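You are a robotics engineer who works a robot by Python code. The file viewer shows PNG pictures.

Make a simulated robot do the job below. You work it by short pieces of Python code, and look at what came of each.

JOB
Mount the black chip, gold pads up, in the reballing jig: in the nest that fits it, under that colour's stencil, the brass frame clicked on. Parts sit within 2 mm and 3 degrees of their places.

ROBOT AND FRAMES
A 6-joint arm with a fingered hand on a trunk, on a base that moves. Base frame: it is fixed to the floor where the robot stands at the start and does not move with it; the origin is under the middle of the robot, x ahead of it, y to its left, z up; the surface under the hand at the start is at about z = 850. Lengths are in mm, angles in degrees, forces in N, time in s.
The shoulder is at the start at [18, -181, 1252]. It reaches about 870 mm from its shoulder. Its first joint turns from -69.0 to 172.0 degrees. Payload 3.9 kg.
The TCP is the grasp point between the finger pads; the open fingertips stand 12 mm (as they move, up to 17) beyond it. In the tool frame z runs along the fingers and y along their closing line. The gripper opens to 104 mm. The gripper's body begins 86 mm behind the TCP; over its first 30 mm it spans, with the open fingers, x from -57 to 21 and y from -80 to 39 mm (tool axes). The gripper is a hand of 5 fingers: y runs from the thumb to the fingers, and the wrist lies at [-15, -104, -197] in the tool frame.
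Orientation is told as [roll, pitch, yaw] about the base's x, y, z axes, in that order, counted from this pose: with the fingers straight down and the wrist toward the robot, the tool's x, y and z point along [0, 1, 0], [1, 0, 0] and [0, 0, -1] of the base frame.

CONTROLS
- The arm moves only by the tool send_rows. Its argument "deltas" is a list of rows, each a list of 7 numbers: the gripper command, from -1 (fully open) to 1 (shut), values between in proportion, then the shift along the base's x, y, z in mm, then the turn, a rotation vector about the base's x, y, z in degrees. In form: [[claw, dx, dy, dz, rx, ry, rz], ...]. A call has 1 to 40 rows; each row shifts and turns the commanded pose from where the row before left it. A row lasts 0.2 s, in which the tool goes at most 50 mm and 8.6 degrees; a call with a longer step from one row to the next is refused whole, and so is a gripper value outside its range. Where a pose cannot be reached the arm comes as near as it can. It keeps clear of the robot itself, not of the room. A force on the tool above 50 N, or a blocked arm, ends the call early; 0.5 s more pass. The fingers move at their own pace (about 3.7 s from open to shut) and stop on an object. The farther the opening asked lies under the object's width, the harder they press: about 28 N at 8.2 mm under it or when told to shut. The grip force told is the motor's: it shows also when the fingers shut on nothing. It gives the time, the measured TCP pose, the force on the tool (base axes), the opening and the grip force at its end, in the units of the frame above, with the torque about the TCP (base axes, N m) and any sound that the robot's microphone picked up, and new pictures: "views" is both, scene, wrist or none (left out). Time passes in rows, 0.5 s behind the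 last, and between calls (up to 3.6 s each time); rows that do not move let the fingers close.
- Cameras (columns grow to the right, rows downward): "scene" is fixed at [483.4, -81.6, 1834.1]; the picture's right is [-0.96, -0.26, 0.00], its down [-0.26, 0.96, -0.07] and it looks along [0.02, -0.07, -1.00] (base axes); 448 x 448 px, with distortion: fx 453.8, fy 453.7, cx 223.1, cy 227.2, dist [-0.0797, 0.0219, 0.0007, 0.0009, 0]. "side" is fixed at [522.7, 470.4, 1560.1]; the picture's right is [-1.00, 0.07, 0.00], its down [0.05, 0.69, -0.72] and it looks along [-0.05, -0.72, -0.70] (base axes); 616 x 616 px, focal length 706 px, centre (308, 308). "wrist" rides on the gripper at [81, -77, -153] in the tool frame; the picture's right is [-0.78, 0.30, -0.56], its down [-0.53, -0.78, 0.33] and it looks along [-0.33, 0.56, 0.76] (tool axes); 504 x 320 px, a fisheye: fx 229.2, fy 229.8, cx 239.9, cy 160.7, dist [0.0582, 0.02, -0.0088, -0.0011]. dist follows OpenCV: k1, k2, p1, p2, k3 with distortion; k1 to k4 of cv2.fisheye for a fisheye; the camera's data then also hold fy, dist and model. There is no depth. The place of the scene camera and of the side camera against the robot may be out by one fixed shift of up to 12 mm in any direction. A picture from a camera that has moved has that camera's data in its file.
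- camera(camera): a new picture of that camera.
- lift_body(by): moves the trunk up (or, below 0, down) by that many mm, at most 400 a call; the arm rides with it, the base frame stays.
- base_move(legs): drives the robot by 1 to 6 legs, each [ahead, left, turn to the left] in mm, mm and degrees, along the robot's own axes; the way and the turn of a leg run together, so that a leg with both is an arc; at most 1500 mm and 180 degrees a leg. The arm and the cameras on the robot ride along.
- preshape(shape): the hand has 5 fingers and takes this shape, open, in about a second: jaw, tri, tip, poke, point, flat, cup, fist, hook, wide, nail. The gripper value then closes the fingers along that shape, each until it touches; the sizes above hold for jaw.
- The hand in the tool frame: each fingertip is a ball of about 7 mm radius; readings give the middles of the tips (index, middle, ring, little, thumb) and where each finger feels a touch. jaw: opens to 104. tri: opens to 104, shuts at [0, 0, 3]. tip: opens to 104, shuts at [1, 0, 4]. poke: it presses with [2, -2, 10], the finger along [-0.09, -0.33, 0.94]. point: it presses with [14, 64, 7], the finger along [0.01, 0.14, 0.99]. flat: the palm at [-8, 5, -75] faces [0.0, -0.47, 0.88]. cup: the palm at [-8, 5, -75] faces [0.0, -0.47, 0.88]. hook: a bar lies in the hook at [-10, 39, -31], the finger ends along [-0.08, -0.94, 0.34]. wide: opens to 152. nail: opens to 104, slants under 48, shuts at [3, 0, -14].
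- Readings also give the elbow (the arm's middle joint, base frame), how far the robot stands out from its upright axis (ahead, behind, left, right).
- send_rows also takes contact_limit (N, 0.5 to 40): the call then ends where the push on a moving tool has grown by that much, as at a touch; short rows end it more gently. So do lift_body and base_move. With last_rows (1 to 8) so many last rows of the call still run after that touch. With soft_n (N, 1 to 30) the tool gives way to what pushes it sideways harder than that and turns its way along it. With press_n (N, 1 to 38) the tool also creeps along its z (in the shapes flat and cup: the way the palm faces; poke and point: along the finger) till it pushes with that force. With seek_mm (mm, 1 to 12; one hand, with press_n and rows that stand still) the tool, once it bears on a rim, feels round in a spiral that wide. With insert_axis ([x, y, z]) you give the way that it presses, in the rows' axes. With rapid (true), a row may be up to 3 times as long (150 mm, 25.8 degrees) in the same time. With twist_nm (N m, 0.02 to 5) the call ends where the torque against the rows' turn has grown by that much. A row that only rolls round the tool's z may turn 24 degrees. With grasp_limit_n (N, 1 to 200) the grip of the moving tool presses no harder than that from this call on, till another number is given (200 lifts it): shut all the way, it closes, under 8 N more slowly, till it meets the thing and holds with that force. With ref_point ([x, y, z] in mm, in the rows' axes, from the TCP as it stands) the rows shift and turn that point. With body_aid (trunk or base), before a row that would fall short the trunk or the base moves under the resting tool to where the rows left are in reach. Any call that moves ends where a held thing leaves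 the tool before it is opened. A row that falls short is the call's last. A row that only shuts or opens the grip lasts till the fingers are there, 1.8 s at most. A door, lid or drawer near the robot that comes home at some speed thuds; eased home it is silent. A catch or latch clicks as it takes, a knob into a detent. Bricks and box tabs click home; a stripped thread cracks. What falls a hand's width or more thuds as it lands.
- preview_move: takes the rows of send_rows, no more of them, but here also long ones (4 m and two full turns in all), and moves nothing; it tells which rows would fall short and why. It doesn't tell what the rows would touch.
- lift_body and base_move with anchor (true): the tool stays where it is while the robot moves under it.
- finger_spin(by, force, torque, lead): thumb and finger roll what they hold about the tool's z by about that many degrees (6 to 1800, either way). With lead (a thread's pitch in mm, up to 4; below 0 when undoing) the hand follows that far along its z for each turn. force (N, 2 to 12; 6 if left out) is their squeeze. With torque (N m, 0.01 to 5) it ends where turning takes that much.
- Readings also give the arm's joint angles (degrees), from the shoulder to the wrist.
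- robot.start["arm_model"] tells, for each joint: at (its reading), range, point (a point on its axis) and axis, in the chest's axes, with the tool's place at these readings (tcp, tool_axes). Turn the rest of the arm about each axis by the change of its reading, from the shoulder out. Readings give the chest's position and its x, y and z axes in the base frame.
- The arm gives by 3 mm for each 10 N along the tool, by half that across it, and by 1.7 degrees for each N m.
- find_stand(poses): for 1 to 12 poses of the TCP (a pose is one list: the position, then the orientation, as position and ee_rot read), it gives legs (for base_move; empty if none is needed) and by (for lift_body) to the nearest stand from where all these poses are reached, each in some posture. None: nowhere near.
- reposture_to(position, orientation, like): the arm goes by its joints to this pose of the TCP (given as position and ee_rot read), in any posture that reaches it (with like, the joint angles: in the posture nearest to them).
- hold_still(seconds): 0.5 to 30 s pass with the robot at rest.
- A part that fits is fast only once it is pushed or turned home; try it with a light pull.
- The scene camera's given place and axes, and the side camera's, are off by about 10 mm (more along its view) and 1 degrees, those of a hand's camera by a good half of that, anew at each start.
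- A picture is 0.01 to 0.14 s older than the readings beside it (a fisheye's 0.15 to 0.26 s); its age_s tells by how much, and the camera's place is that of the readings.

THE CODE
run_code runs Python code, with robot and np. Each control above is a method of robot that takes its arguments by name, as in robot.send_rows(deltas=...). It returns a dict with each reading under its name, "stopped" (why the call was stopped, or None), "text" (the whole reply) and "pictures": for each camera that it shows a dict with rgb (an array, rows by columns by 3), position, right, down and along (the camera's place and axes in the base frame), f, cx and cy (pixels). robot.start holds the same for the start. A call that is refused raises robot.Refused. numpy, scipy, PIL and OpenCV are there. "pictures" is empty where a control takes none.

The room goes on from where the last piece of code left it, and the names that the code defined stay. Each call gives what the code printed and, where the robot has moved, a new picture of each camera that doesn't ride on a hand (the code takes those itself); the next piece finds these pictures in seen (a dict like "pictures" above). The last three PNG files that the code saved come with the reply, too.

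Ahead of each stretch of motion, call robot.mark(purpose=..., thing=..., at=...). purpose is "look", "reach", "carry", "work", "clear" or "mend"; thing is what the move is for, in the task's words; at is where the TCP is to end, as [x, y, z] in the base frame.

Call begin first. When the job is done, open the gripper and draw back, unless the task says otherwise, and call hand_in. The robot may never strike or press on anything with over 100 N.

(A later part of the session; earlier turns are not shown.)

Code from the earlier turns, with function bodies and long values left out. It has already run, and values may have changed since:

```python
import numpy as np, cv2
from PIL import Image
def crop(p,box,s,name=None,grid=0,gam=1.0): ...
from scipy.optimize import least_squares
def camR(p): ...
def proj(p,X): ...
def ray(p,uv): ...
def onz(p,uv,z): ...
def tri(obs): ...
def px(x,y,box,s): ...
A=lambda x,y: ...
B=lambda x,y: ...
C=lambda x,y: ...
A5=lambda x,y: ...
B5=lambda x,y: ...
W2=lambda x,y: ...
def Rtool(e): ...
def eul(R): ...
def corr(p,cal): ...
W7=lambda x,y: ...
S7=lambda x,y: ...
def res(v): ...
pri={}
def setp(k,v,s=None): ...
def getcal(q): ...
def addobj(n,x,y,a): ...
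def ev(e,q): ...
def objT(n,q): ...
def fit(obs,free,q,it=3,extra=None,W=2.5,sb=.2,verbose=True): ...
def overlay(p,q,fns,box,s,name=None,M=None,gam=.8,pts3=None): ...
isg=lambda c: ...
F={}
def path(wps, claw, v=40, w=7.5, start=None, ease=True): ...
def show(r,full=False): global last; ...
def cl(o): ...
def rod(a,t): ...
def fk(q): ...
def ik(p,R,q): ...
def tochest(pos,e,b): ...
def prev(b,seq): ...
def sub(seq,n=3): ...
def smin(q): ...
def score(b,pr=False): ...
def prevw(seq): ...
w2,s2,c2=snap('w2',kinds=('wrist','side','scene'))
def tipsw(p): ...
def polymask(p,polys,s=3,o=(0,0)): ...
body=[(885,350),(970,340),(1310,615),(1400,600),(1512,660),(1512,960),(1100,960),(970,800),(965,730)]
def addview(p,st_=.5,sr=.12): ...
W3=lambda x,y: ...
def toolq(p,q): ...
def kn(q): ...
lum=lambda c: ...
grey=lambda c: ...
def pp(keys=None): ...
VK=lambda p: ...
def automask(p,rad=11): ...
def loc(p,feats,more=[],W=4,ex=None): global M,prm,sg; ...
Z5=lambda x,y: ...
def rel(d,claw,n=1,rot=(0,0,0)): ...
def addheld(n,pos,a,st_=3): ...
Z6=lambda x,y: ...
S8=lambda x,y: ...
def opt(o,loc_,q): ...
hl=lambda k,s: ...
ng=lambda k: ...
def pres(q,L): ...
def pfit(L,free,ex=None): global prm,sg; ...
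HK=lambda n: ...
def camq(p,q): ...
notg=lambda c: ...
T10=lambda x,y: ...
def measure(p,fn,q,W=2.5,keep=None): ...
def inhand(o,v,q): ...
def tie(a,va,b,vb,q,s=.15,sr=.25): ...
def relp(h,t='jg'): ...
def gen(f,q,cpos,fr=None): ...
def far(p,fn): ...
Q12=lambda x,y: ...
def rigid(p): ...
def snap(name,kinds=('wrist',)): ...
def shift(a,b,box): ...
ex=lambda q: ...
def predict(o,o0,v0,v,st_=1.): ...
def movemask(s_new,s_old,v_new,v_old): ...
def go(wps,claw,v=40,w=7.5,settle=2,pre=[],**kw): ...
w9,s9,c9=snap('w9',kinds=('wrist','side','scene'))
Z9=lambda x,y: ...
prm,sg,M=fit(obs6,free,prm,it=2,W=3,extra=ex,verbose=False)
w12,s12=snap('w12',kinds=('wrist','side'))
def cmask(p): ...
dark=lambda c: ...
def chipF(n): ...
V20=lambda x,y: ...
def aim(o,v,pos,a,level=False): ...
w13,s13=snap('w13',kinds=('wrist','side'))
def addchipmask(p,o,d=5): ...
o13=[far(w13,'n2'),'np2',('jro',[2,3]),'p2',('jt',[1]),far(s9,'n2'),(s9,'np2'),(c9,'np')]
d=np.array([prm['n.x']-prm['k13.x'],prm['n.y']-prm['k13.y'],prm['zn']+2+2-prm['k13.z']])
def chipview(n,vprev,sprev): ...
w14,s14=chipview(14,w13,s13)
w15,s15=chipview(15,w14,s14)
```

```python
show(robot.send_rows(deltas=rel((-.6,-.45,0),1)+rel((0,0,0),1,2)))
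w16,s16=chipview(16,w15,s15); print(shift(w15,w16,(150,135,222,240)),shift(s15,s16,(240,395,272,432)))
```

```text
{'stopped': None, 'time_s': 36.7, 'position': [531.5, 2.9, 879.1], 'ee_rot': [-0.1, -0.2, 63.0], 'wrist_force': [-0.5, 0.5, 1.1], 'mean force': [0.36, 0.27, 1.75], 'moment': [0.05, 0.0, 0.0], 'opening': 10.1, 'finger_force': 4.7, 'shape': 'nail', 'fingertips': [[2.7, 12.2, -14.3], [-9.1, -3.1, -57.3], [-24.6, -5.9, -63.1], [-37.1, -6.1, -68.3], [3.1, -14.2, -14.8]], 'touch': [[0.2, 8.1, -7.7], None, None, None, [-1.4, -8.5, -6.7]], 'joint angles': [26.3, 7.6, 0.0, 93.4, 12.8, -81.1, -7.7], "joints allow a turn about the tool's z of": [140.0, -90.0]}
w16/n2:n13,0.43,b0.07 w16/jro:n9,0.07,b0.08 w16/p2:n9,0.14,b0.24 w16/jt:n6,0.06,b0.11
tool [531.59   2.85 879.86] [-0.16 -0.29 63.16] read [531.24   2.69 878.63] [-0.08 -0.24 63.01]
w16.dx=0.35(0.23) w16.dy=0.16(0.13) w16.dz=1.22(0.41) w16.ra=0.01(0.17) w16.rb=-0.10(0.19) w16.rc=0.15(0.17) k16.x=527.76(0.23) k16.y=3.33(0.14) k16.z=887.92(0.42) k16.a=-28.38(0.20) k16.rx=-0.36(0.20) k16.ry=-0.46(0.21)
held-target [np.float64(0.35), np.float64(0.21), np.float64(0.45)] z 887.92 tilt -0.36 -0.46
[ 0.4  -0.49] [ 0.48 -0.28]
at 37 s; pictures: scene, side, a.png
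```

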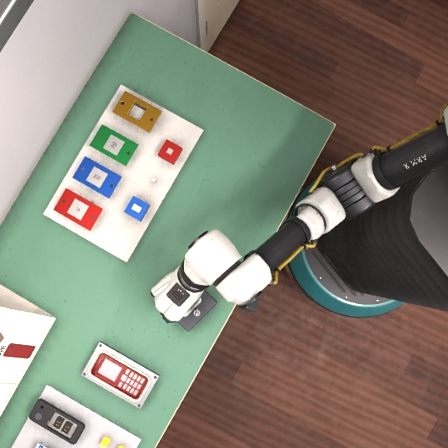

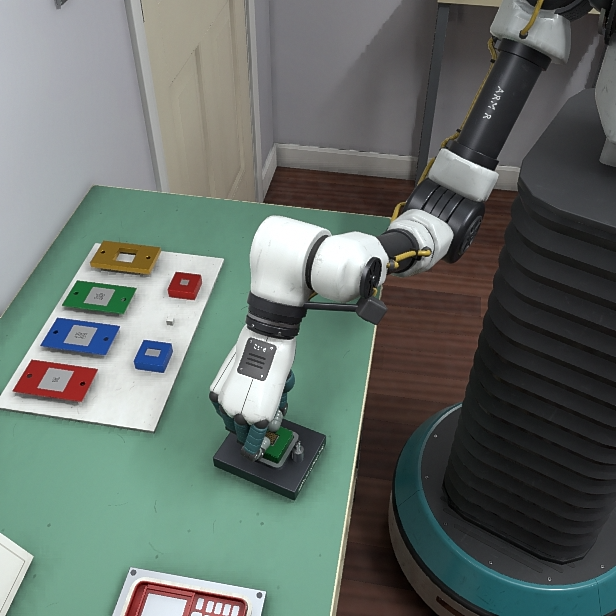

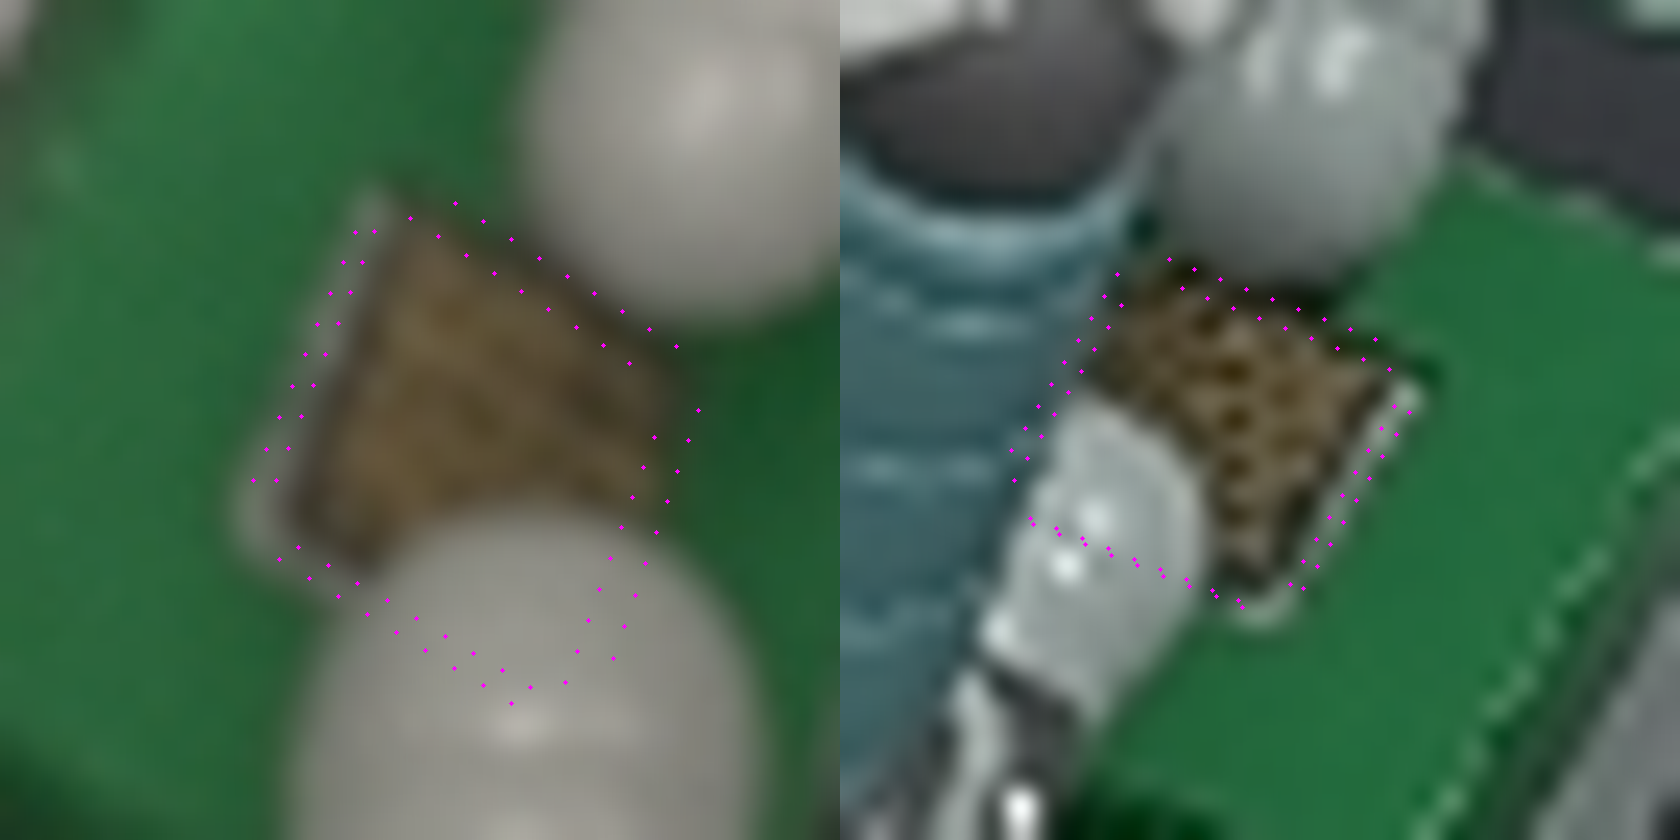

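```python
robot.mark(purpose='clear',thing='black chip',at=[531,2,910])
O=cl(22)
show(robot.send_rows(deltas=rel((0,0,0),O,2)+rel((0,0,6),O)+rel((0,0,24),O,2)+rel((0,0,0),O,2)))
w17,s17,c17=snap('w17',kinds=('wrist','side','scene'))
a=overlay(w17,prm,['np2'],(175,175,245,245),12,gam=.65);b=overlay(s17,prm,['np2'],(255,420,290,455),24);Image.fromarray(np.hstack([a,b])).save('a.png')
```

```text
{'stopped': None, 'time_s': 38.9, 'position': [532.6, 1.4, 909.9], 'ee_rot': [-0.1, -0.2, 63.0], 'wrist_force': [0.5, 0.7, -0.7], 'mean force': [-0.17, -0.11, 0.32], 'moment': [-0.01, -0.02, -0.01], 'opening': 22.6, 'finger_force': 0.1, 'shape': 'nail', 'fingertips': [[2.9, 18.2, -14.1], [-8.7, -3.8, -46.9], [-25.2, -6.8, -55.7], [-36.2, -8.0, -61.9], [2.2, -19.4, -14.6]], 'joint angles': [28.3, 8.0, 0.0, 96.3, 13.1, -85.9, -6.8], "joints allow a turn about the tool's z of": [150.0, -100.0]}
at 39 s; pictures: scene, side, a.png
```

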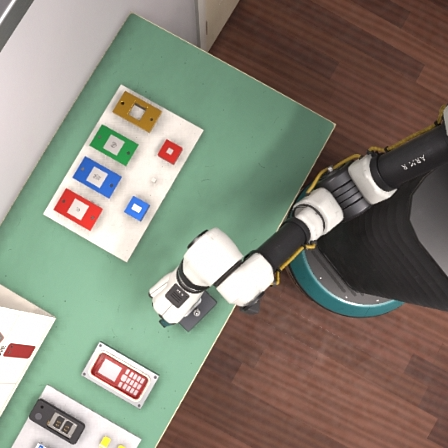

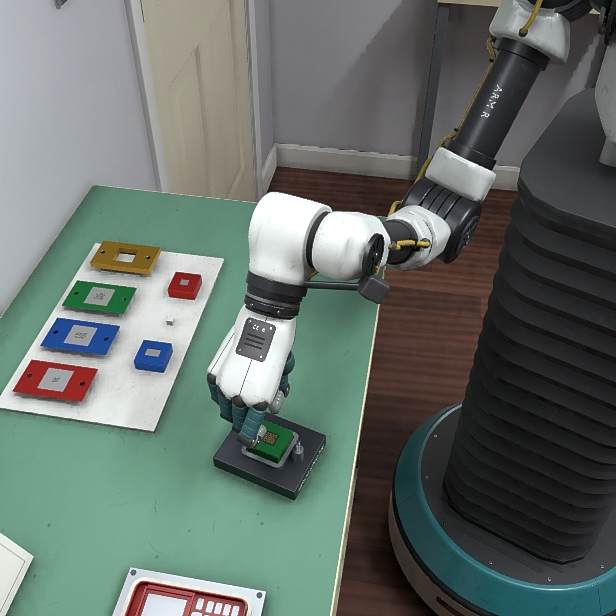

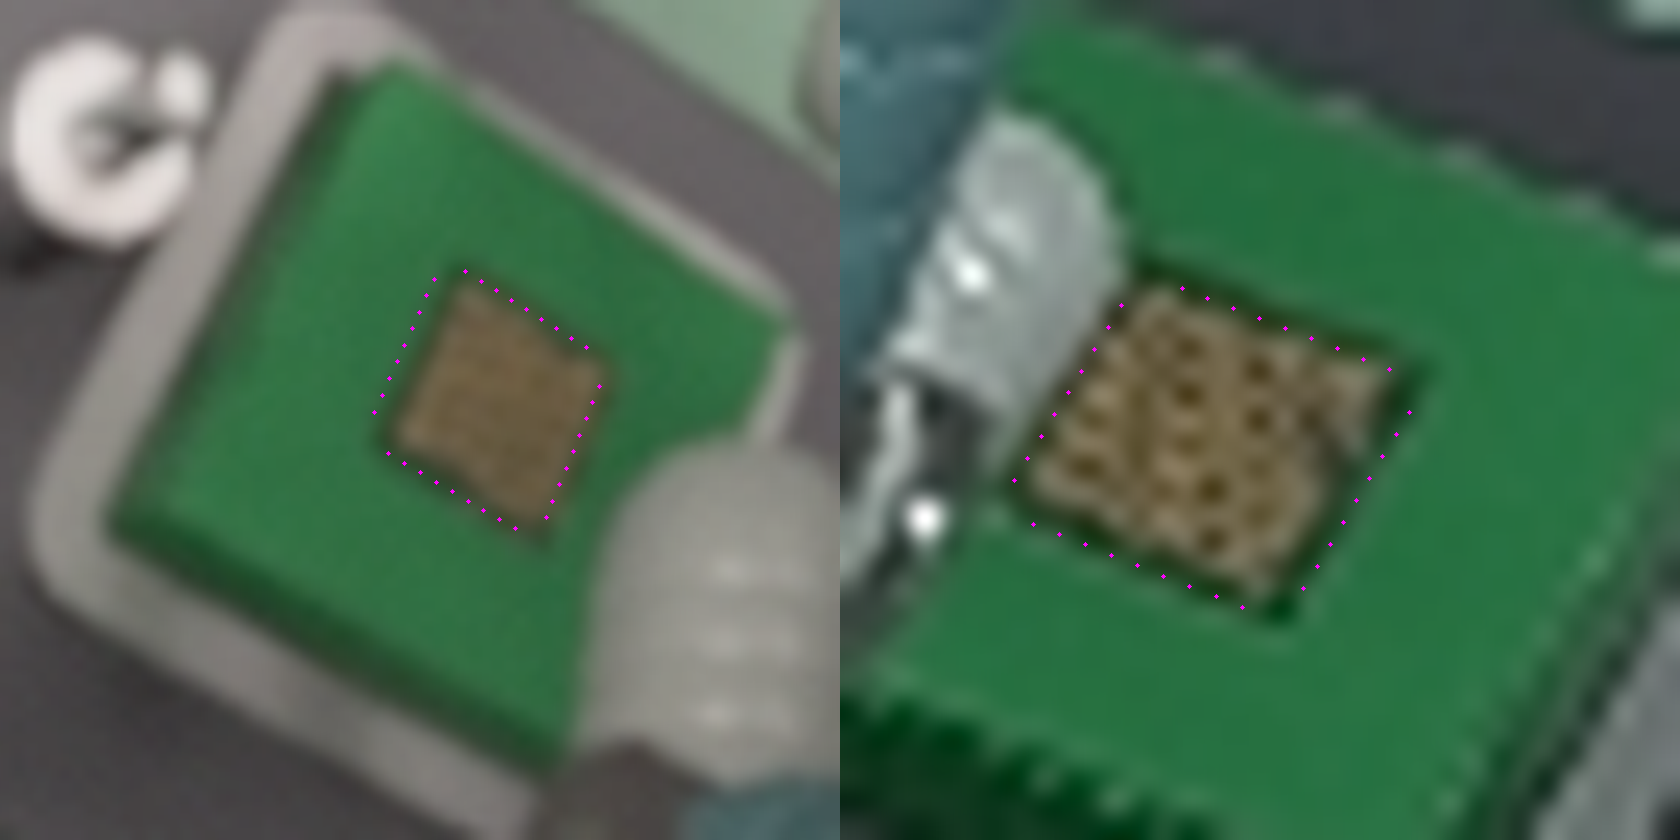

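```python
w17['mask']=w9['mask']
loc(w17,[far(w17,'n2'),('jro',[2,3]),'p2',('jt',[0,1])])
addheld('kf',(527.4,3.1,886.3),-28.8,5); setp('pad',13.5,1)
F['kf']=dict(o='kf',t='r',l='pad',w='pad',z=0,n=9,e=.7)
def redonly(p):
    q=dict(p); r=p['rgb'][...,0]; q['rgb']=np.dstack([r,r,r]); return q
w17r,s17r,c17r=redonly(w17),redonly(s17),redonly(c17)
prm,sg,M=fit([(w17r,'kf'),(s17r,'kf',[1,2,3])],HK('kf')+['pad'],prm,it=4,W=2.2); pp(HK('kf')+['pad','zn']); relp('kf','n')
# same measure for the chip as it lay on the tray
addheld('k0',(706.7,-192.2,857.4),-9.6,5); F['k0']=dict(F['kf'],o='k0')
a=overlay(w17r,prm,['kf'],(190,190,240,240),16,M=M);b=overlay(s17r,prm,['kf'],(255,422,287,454),25,M=M);Image.fromarray(np.hstack([a,b])).save('a.png')
```

```text
w17/n2:n25,0.26,b0.63 w17/jro:n13,0.36,b0.25 w17/p2:n9,0.11,b0.17 w17/jt:n13,0.33,b-0.36
tool [531.14   2.56 910.78] [-0.21 -0.29 63.46] read [532.28   1.83 909.5 ] [-0.07 -0.22 63.01]
w17.dx=-1.13(0.24) w17.dy=0.73(0.16) w17.dz=1.28(0.51) w17.ra=-0.00(0.16) w17.rb=-0.16(0.21) w17.rc=0.44(0.16)
w17/kf:n33,0.19,b-0.06 w17_side/kf:n27,0.18,b0.16
kf.x=527.42(0.07) kf.y=3.34(0.06) kf.z=886.51(0.11) kf.a=-30.51(0.79) kf.rx=-4.18(1.28) kf.ry=3.26(1.23) pad=13.11(0.33) zn=885.41(0.00)
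held-target [np.float64(0.01), np.float64(0.22), np.float64(-1.68)] z 886.51 tilt -4.18 3.26
at 39 s; pictures: a.png
```

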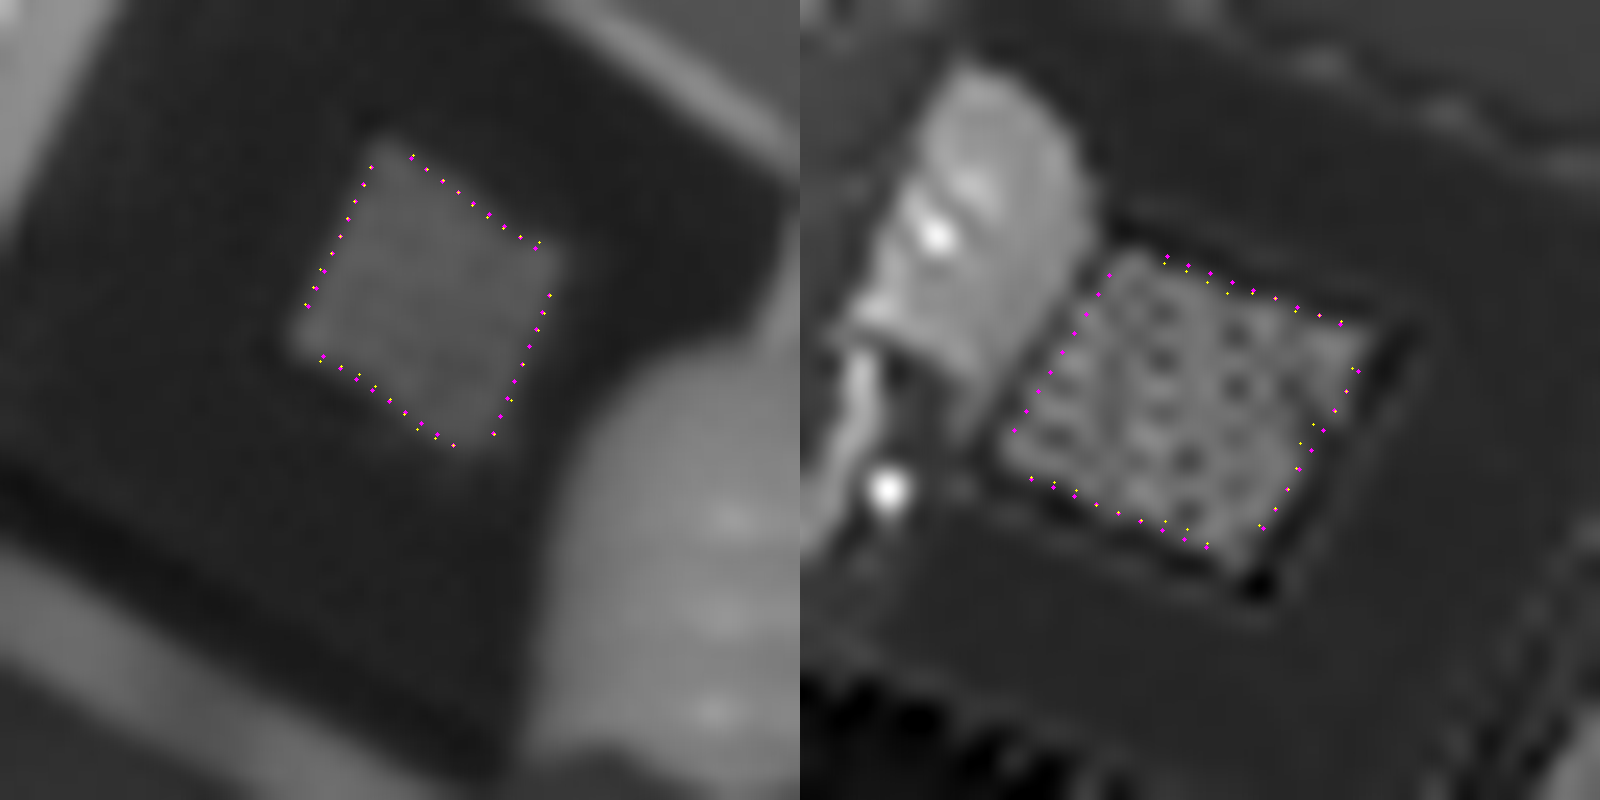

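```python
from scipy.special import erf
def tfit(ps,free,q0_):
    # blurred-square template in the red channel, size and blur free for each camera
    q=dict(q0_); D=[]
    for p in ps:
        c=camq(p,q); u0=proj(c,objT('kf',q)[1])[0]; U=np.array([(u,v) for u in range(int(u0[0])-14,int(u0[0])+15) for v in range(int(u0[1])-14,int(u0[1])+15)])
        X=onz(c,U,q['kf.z']); R,t=objT('kf',dict(q,**{'kf.rx':0,'kf.ry':0})); L=(X-t)@R; k=(abs(L[:,:2]).max(1)<9.0)&(p['rgb'][U[:,1],U[:,0],2]<110)
        D.append((c,ray(c,U[k]),(p['rgb'][U[k,1],U[k,0],0]/255.)**1.5*255))
    def rs(v):
        q.update(zip(free,v)); R,t=objT('kf',q); r=[]
        for i,(c,d,y) in enumerate(D):
            h,s=v[len(free)+2*i:][:2]; o=(c['position']-t)@R; dd=d@R; L=o+dd*(-o[2]/dd[:,2])[:,None]
            m=np.prod(.5*(erf((L[:,:2]+h)/s)-erf((L[:,:2]-h)/s)),1); A_=np.c_[m,1+0*m]; e=A_@np.linalg.lstsq(A_,y,rcond=None)[0]-y
            r.append(e/(2. if c['kind']=='wrist' else 9.))
        return np.concatenate(r)
    s=least_squares(rs,[q[k] for k in free]+[6.5,.8]*len(ps)); sg_=np.sqrt(np.diag(np.linalg.pinv(s.jac.T@s.jac)))
    print(dict(zip(free,s.x.round(2).tolist())),s.x[len(free):],sg_,'chi2',round(2*s.cost),len(s.fun))
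q=dict(prm); q['kf.rx']=q['kf.ry']=0
tfit([w17,s17],HK('kf'),q); tfit([w17,s17],HK('kf')[:4],q)
a=crop(w17,(185,185,245,245),14,gam=.6);b=crop(w9,(190,180,250,240),14,gam=.6);Image.fromarray(np.hstack([a,b])).save('a.png')
```

```text
{'kf.x': 527.45, 'kf.y': 3.45, 'kf.z': 886.46, 'kf.a': -30.1, 'kf.rx': -0.31, 'kf.ry': -0.54} [6.57 0.98 6.54 0.38] [0.04 0.02 0.06 0.3  0.54 0.55 0.03 0.04 0.05 0.1 ] chi2 952 567
{'kf.x': 527.45, 'kf.y': 3.45, 'kf.z': 886.46, 'kf.a': -30.0} [6.57 0.98 6.56 0.38] [0.04 0.02 0.06 0.28 0.02 0.04 0.05 0.1 ] chi2 953 567
at 39 s; pictures: a.png
```

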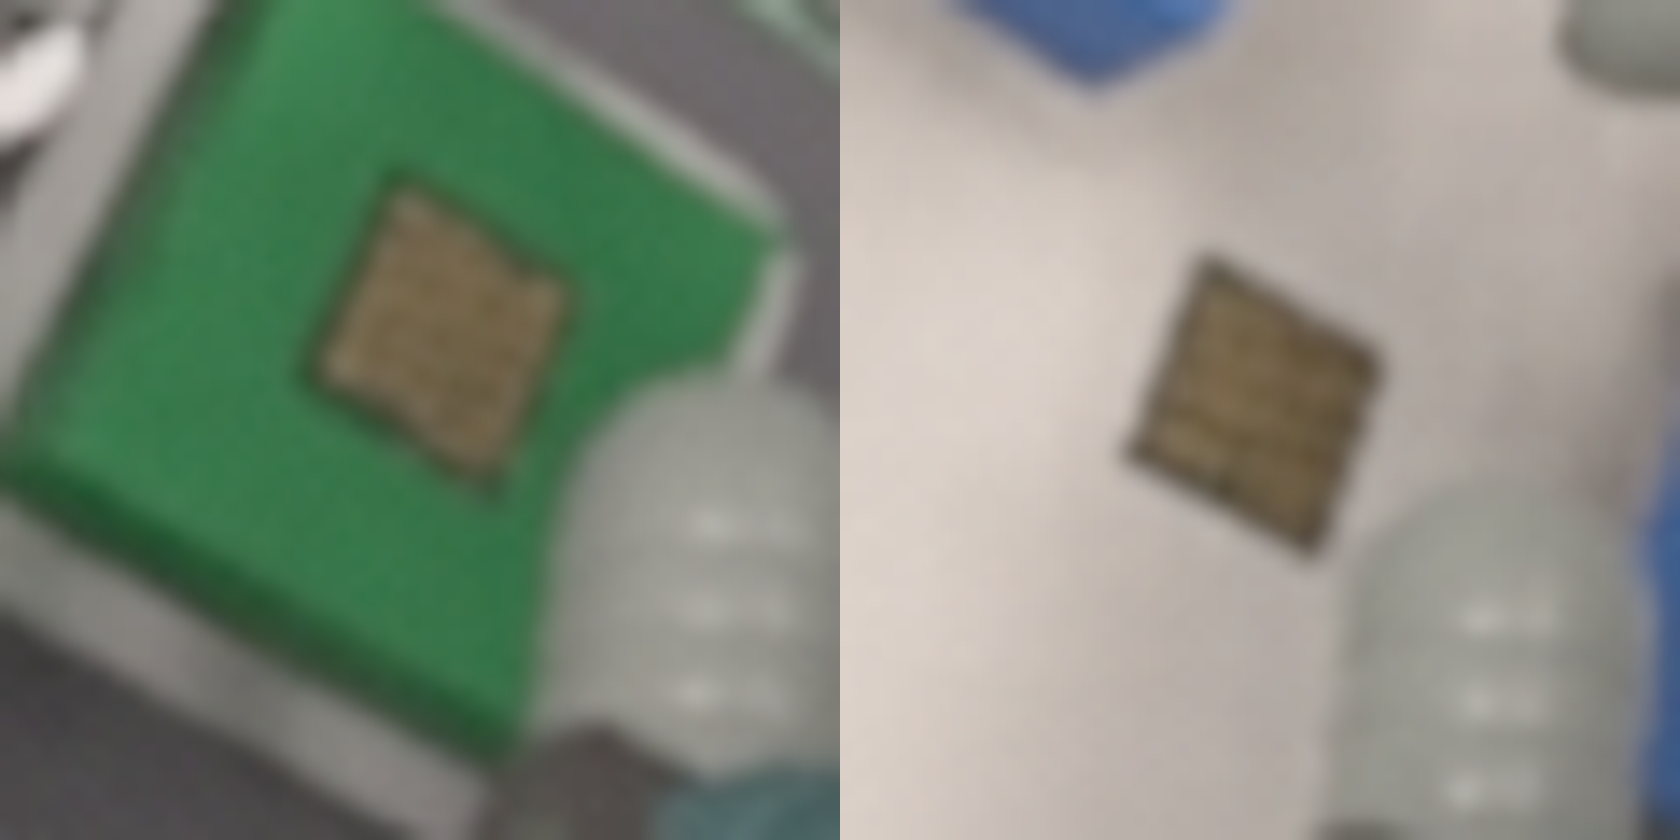

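```python
robot.mark(purpose='reach',thing='green stencil',at=[763.5,-270.5,869.5])
show(robot.preshape(shape='tri'))
go([((560,-35,935),(0,0,65)),((720,-218,920),(0,0,74.5)),((763.6,-270.5,888),(0,0,75))],cl(63),v=32)
w18,s18,c18=snap('w18',kinds=('wrist','side','scene'))
w18['mask']=w2['mask']
loc(w18,['gs','gsq','gh2','bs','bsq','rs','rsq','bnp',far(w18,'bn'),'rnp',far(w18,'rn')]); print('stencil in tool',inhand('gs',w18,prm)[1])
overlay(w18,prm,['gs','gsq','gh2','gh1','bs','bsq','rs','rsq','bnp','rnp','fr'],(70,40,330,320),4,'a.png',M,pts3=tipsw(w18));overlay(s18,prm,['gs'],(40,230,170,360),8,'b.png',pts3=tipsw(s18));crop(s18,(225,405,315,485),10,'c.png');
```

```text
{'stopped': None, 'time_s': 39.8, 'position': [532.7, 1.3, 909.7], 'ee_rot': [-0.1, -0.2, 63.0], 'wrist_force': [0.1, 0.2, 0.3], 'moment': [0.0, -0.02, -0.03], 'opening': 96.1, 'finger_force': 0.0, 'shape': 'tri', 'fingertips': [[7.0, 55.2, 4.3], [-9.3, 55.9, 3.5], [-25.2, -6.8, -55.7], [-36.2, -8.0, -61.9], [0.7, -56.0, 3.1]], 'joint angles': [28.3, 8.0, 0.0, 96.3, 13.1, -85.9, -6.8]}
{'stopped': None, 'time_s': 44.1, 'position': [762.3, -269.9, 887.7], 'ee_rot': [0.1, 0.0, 75.0], 'wrist_force': [-0.6, 0.2, 0.2], 'mean force': [0.28, 0.19, -0.12], 'moment': [-0.02, 0.01, 0.01], 'opening': 63.7, 'finger_force': 0.0, 'shape': 'tri', 'fingertips': [[8.9, 39.4, 4.2], [-9.2, 39.0, 3.5], [-25.2, -6.8, -55.7], [-36.2, -8.0, -61.9], [0.2, -38.7, 3.4]], 'joint angles': [35.9, 51.6, 0.0, 52.5, 69.2, -73.9, -52.0], "joints allow a turn about the tool's z of": [140.0, -10.0]}
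w18/gs:n11,0.12,b0.18 w18/gsq:n31,0.09,b0.04 w18/gh2:n12,0.23,b-0.33 w18/bs:n13,0.10,b0.29 w18/bsq:n14,0.09,b0.00 w18/rs:n12,0.16,b0.34 w18/rsq:n32,0.09,b0.06 w18/bnp:n16,0.10,b0.07 w18/bn:n16,0.25,b0.05 w18/rnp:n16,0.11,b0.10 w18/rn:n16,0.09,b0.20
tool [ 761.93 -269.49  887.04] [ 0.27  0.12 75.04] read [ 762.29 -269.98  887.16] [ 0.18  0.07 75.03]
w18.dx=-0.36(0.05) w18.dy=0.50(0.04) w18.dz=-0.12(0.10) w18.ra=-0.03(0.05) w18.rb=0.10(0.07) w18.rc=0.01(0.02)
stencil in tool [-2.   -1.37 20.59]
at 44 s; pictures: scene, side, a.png, b.png, c.png
```

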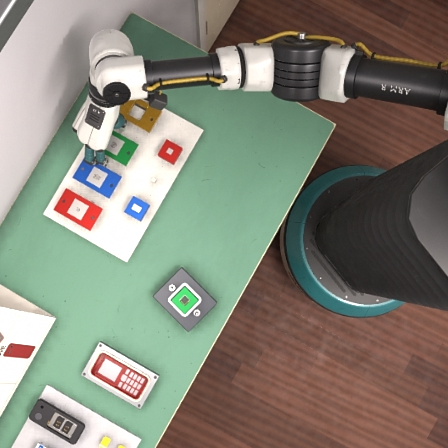

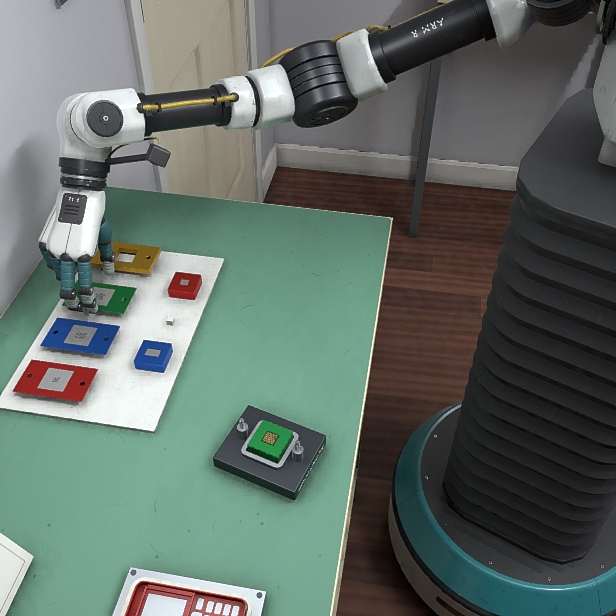

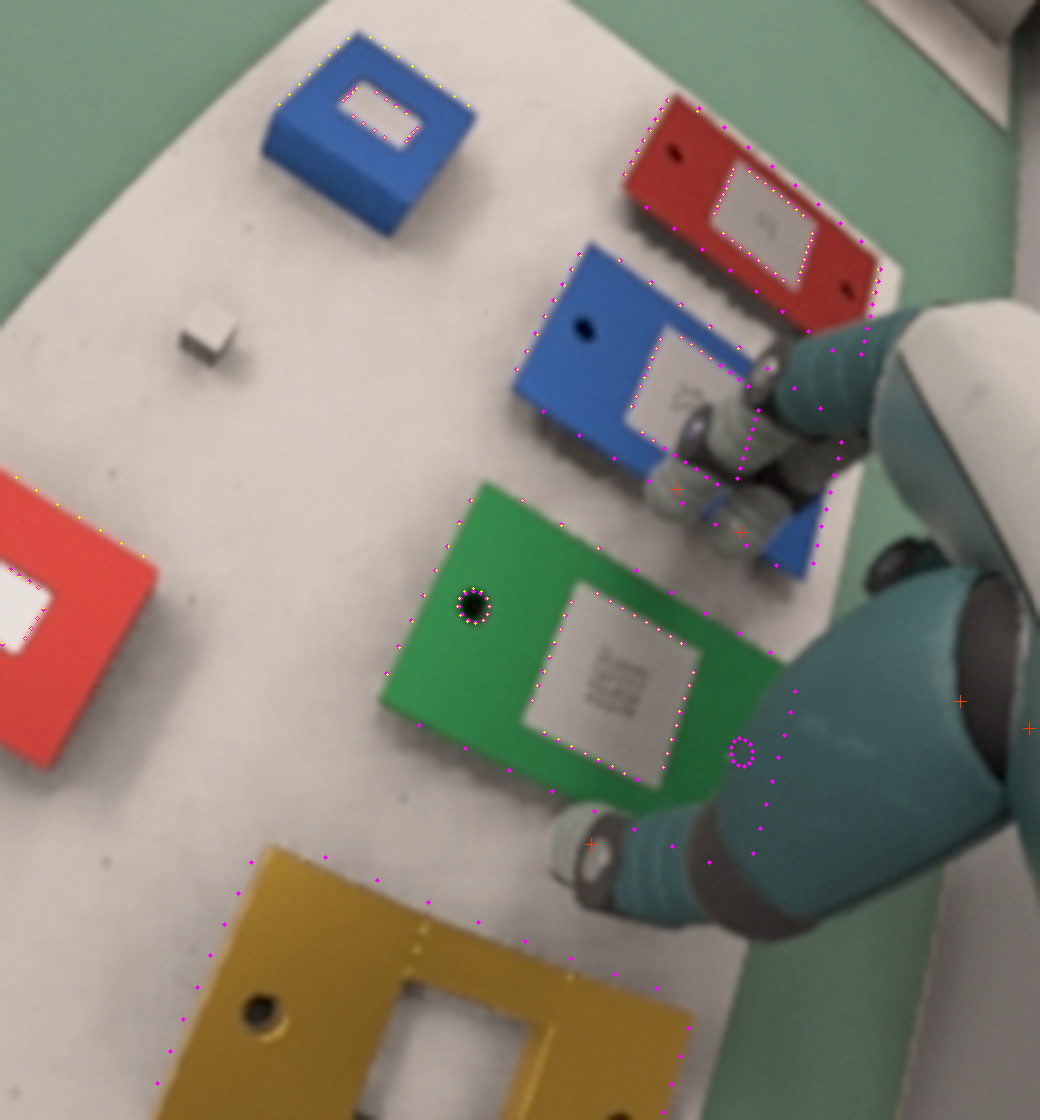

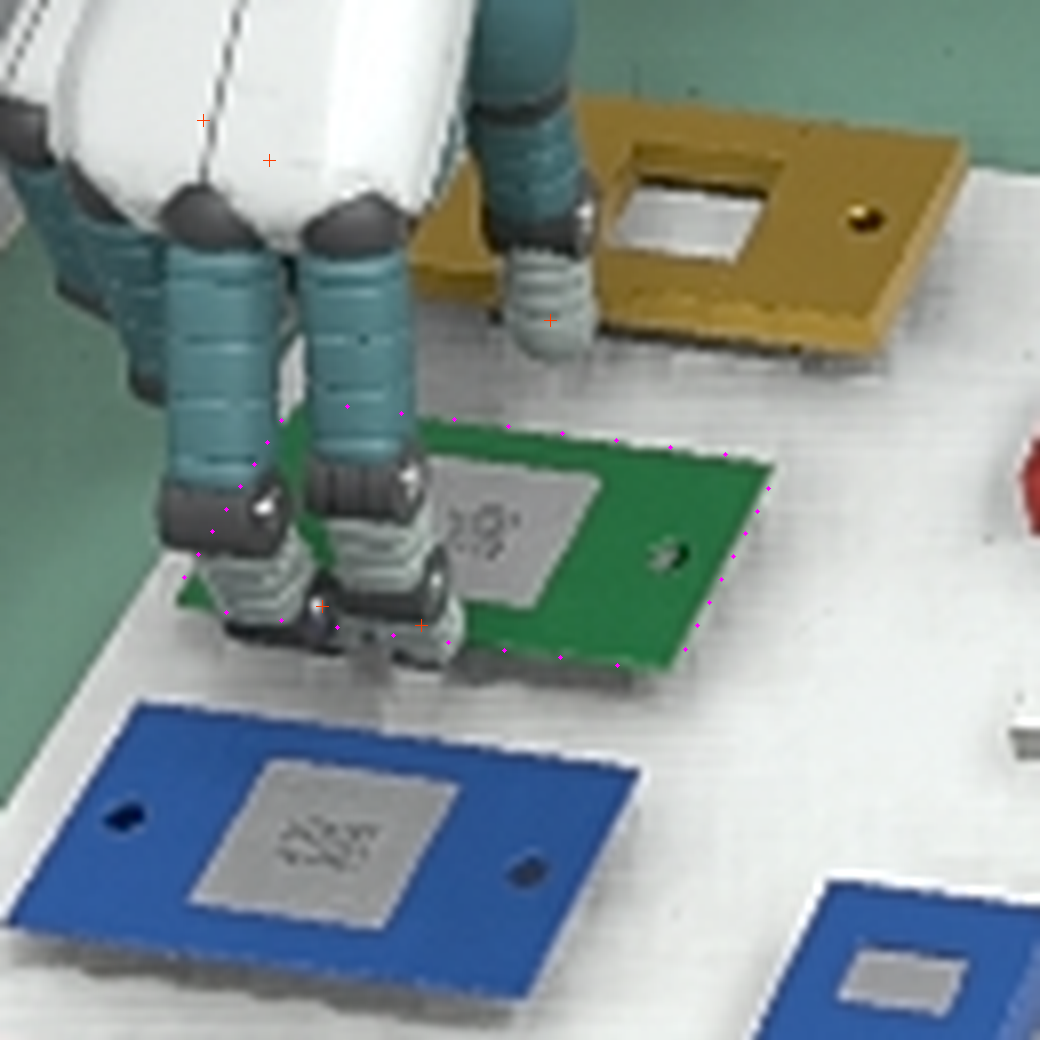

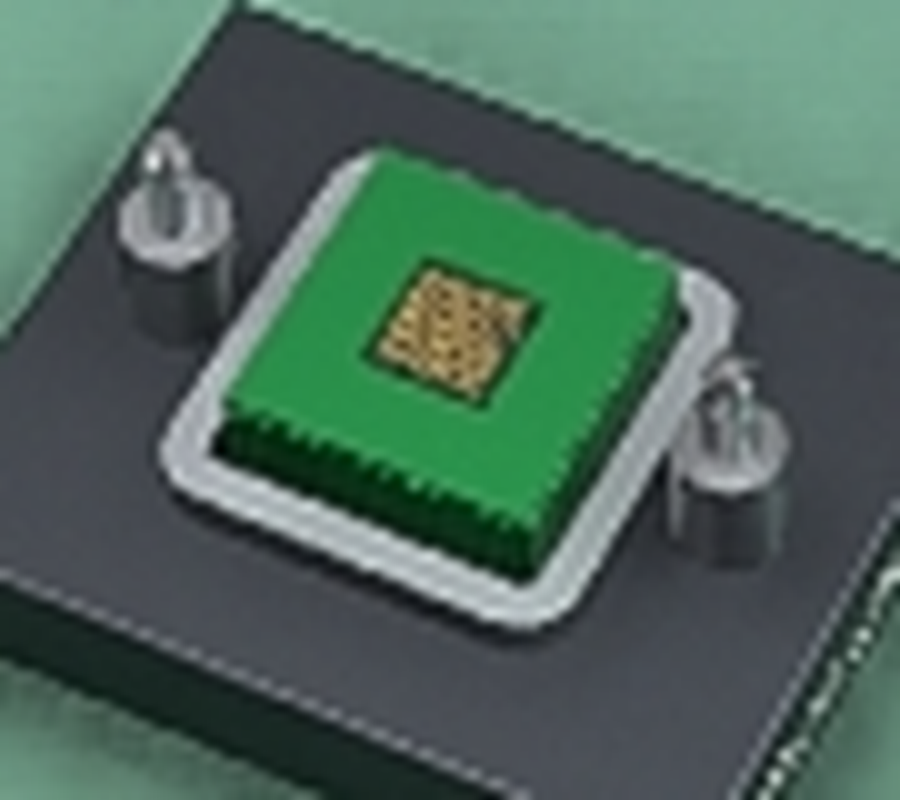

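```python
O=cl(63)
show(robot.send_rows(deltas=rel((1.8,-.9,-9),O,1,(-.2,-.1,0))+rel((0,0,-8.6),O,2)+rel((0,0,0),O,1)))
w19,s19=snap('w19',kinds=('wrist','side')); w19['mask']=w2['mask']
loc(w19,['gs','gsq','gh2','bs','bsq','rs','rsq','bnp',far(w19,'bn'),'rnp',far(w19,'rn')]); g=inhand('gs',w19,prm)[1]; print('stencil in tool',g)
overlay(w19,prm,['gs','gsq','gh2','gh1'],(160,120,310,290),6,'a.png',M,pts3=tipsw(w19));
```

```text
{'stopped': None, 'time_s': 45.3, 'position': [764.5, -270.3, 869.7], 'ee_rot': [0.1, 0.0, 75.0], 'wrist_force': [-0.4, -0.3, 0.1], 'moment': [0.01, 0.01, 0.02], 'opening': 63.7, 'finger_force': 0.1, 'shape': 'tri', 'fingertips': [[8.9, 39.4, 4.2], [-9.2, 39.0, 3.5], [-25.2, -6.8, -55.7], [-36.2, -8.0, -61.9], [0.2, -38.7, 3.4]], 'joint angles': [37.8, 50.1, 0.0, 47.8, 68.1, -72.8, -55.5], "joints allow a turn about the tool's z of": [140.0, 0.0]}
w19/gs:n10,0.17,b0.28 w19/gsq:n32,0.08,b0.02 w19/gh2:n12,0.33,b-0.32 w19/bs:n13,0.13,b0.32 w19/bsq:n14,0.10,b-0.02 w19/rs:n13,0.08,b0.34 w19/rsq:n32,0.09,b0.09 w19/bnp:n16,0.09,b0.08 w19/bn:n16,0.24,b-0.00 w19/rnp:n16,0.10,b0.12 w19/rn:n16,0.07,b0.17
tool [ 763.68 -270.23  870.94] [ 0.26  0.11 75.03] read [ 764.51 -270.54  869.95] [ 0.16  0.05 75.07]
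w19.dx=-0.83(0.04) w19.dy=0.31(0.04) w19.dz=0.99(0.09) w19.ra=-0.03(0.04) w19.rb=0.12(0.06) w19.rc=-0.04(0.02)
stencil in tool [-0.04 -1.14  4.49]
at 45 s; pictures: scene, side, a.png
```

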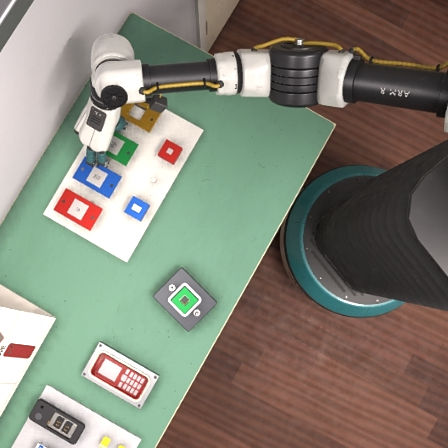

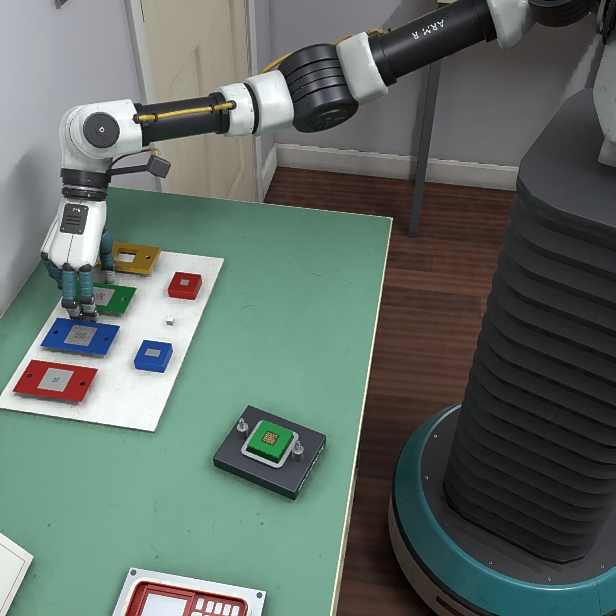

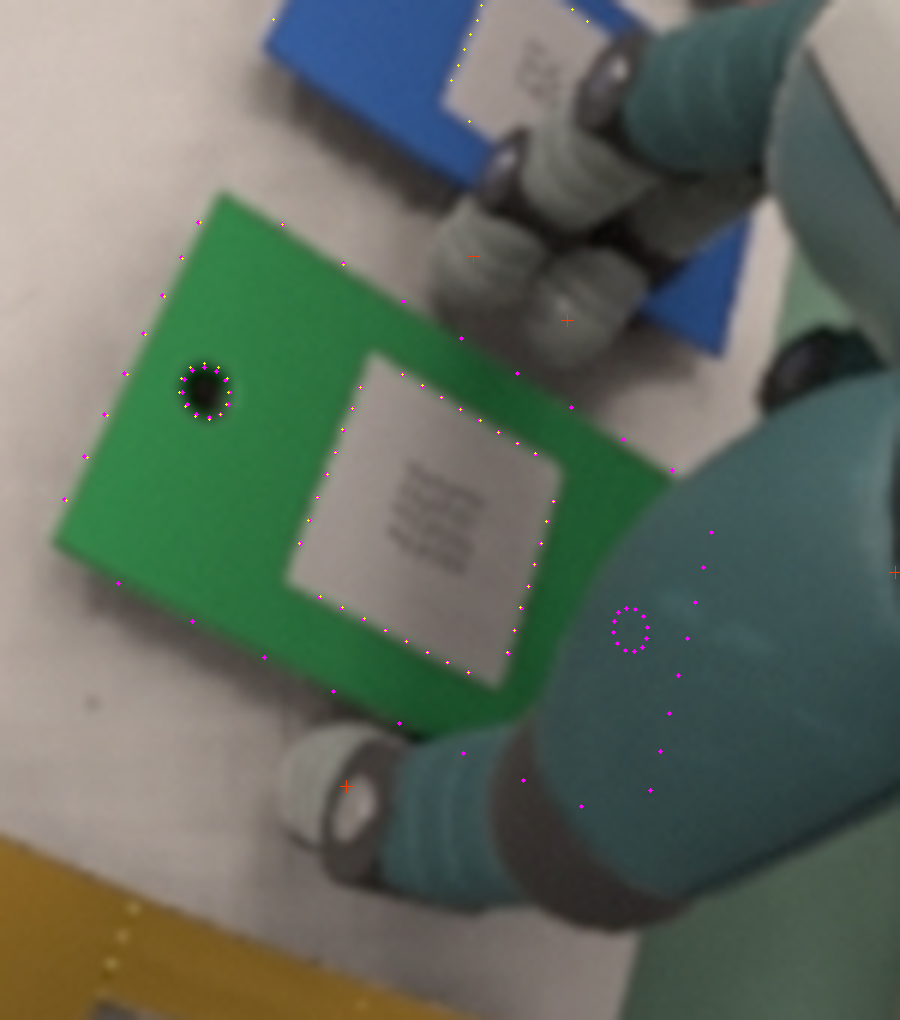

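```python
G=cl(42)
show(robot.send_rows(deltas=rel((0,0,-1.8),O)+rel((0,0,0),G,3),grasp_limit_n=7))
w20,s20=snap('w20',kinds=('wrist','side'))
polymask(w20,[[(280,690),(420,690),(530,715),(600,570),(760,400),(890,360),(890,790),(640,940),(330,890),(275,800)],[(415,220),(590,40),(890,0),(890,200),(650,320),(560,395),(420,310)]],6,(160,120))
m=w20['mask']; polymask(w20,[body+[(760,780),(800,600)]]); w20['mask']|=m
def stF(n):
    F[n]=dict(o=n,t='r',l='ls',w='ws',z=0,zb=-1.2,n=16,e=.9,ci=isg,co=lambda c:~isg(c)); F[n+'q']=dict(F['gsq'],o=n); F[n+'h']=dict(F['gh2'],o=n,co=isg)
addheld('t20',(prm['gs.x'],prm['gs.y'],prm['zs']),-14,2); setp('t20.z',prm['zs'],.4); stF('t20')
loc(w20,['t20','t20q','t20h','bs','bsq','rs','rsq','bnp',far(w20,'bn'),'rnp',far(w20,'rn'),(s20,'t20',[2]),(s20,'t20q',[2])],HK('t20')); print('stencil in tool',inhand('t20',w20,prm)[1])
overlay(w20,prm,['t20','t20q','t20h'],(160,120,310,290),6,'a.png',M,pts3=tipsw(w20));
```

```text
{'stopped': None, 'time_s': 48.0, 'position': [765.1, -269.4, 868.3], 'ee_rot': [0.1, -0.1, 75.0], 'wrist_force': [-0.6, 0.0, 1.8], 'mean force': [-0.16, -0.57, 0.36], 'moment': [0.04, 0.02, -0.02], 'opening': 35.0, 'finger_force': 0.5, 'shape': 'tri', 'fingertips': [[7.9, 25.5, 3.2], [-8.5, 24.5, 4.9], [-24.8, -5.6, -57.3], [-35.5, -7.7, -62.9], [0.1, -25.9, 3.1]], 'touch': [[12.6, 26.2, 12.1], None, None, None, [0.4, -19.3, 3.1]], 'joint angles': [38.4, 49.7, 0.0, 46.9, 67.7, -72.6, -56.0], "joints allow a turn about the tool's z of": [140.0, 0.0]}
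w20/t20:n5,0.79,b-0.28 w20/t20q:n4,0.46,b0.38 w20/t20h:n4,0.22,b0.18 w20/bs:n13,0.07,b0.25 w20/bsq:n14,0.11,b-0.09 w20/rs:n13,0.12,b0.30 w20/rsq:n32,0.11,b0.07 w20/bnp:n16,0.09,b0.07 w20/bn:n16,0.24,b0.02 w20/rnp:n16,0.06,b0.14 w20/rn:n16,0.06,b0.24 w20_side/t20q:n3,1.14,b0.06
tool [ 763.61 -269.67  867.94] [ 0.21  0.04 75.05] read [ 764.91 -269.38  868.29] [ 0.14 -0.05 75.07]
w20.dx=-1.30(0.05) w20.dy=-0.29(0.06) w20.dz=-0.35(0.20) w20.ra=-0.07(0.08) w20.rb=0.09(0.07) w20.rc=-0.02(0.03) t20.x=766.25(0.42) t20.y=-279.02(0.61) t20.z=866.89(0.53) t20.a=6.35(1.03) t20.rx=6.63(3.19) t20.ry=-7.23(3.08)
stencil in tool [-4.97 -8.35  1.04]
at 48 s; pictures: scene, side, a.png
```

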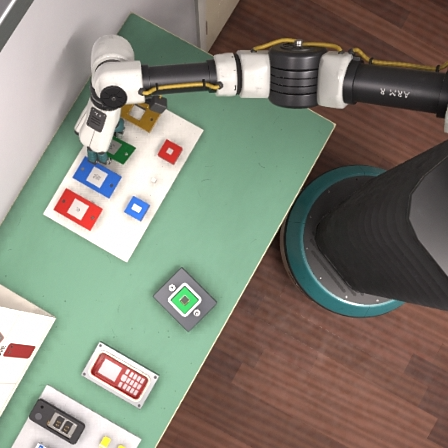

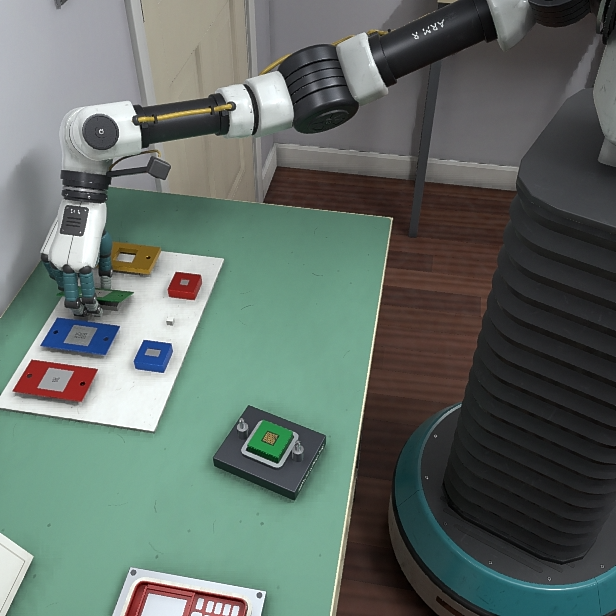

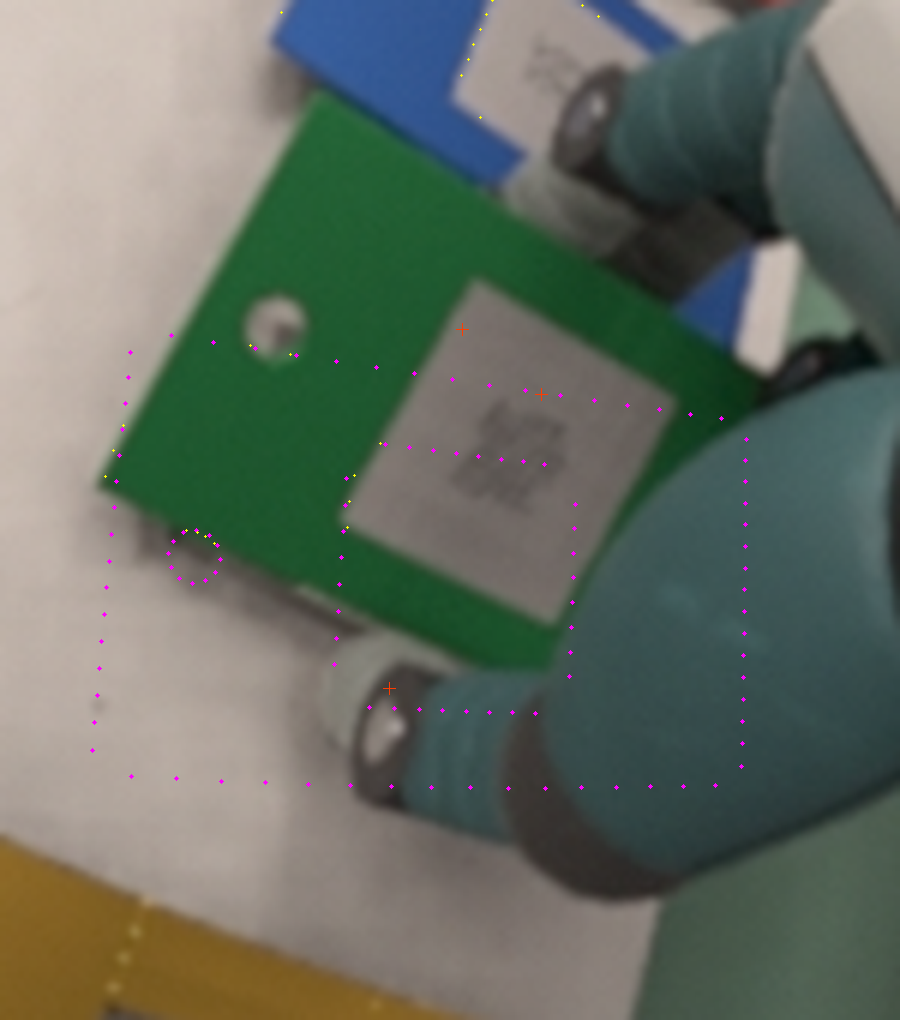

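```python
Y6=lambda x,y:px(x,y,(160,120),6)
addheld('t20',(765,-265,876),-14,30); prm['t20.rx']=25
tp20=[(w20,'t20',(hl('ls',-1),hl('ws',1),0),Y6(322,88)),(w20,'t20',(hl('ls',-1),hl('ws',-1),-.6),Y6(95,487)),(w20,'t20',(ng('pd'),0,-.5),Y6(275,328)),(w20,'t20',(hl('sq',-1),hl('sq',1),0),Y6(477,276)),(w20,'t20',(hl('sq',1),hl('sq',1),0),Y6(681,401)),(w20,'t20',(hl('sq',1),hl('sq',-1),0),Y6(553,629)),(w20,'t20',(hl('sq',-1),hl('sq',-1),0),Y6(335,518))]
pfit(tp20,HK('t20')); R,t=inhand('t20',w20,prm); print(t,'near',t+R@[0,-27,0],'far',t+R@[0,27,0])
overlay(s20,prm,['t20'],(45,255,145,345),11,'a.png',gam=.6); crop(w20,(160,120,310,290),6,'b.png',gam=.5); crop(w18,(150,60,310,320),5,'c.png',gam=.5);
```

```text
t20.x=765.29(0.29) t20.y=-265.13(0.23) t20.z=879.33(0.50) t20.a=-11.98(0.31) t20.rx=29.92(1.13) t20.ry=-0.34(0.65)
[-0.4 -0.3 -0.8 -0.5  0.4 -0.1 -0.   0.9 -0.3  0.3  0.2 -0.7  1.   0.4]
[ -0.42   4.82 -11.39] near [ -1.72 -18.54   2.09] far [  0.89  28.18 -24.88]
at 48 s; pictures: a.png, b.png, c.png
```

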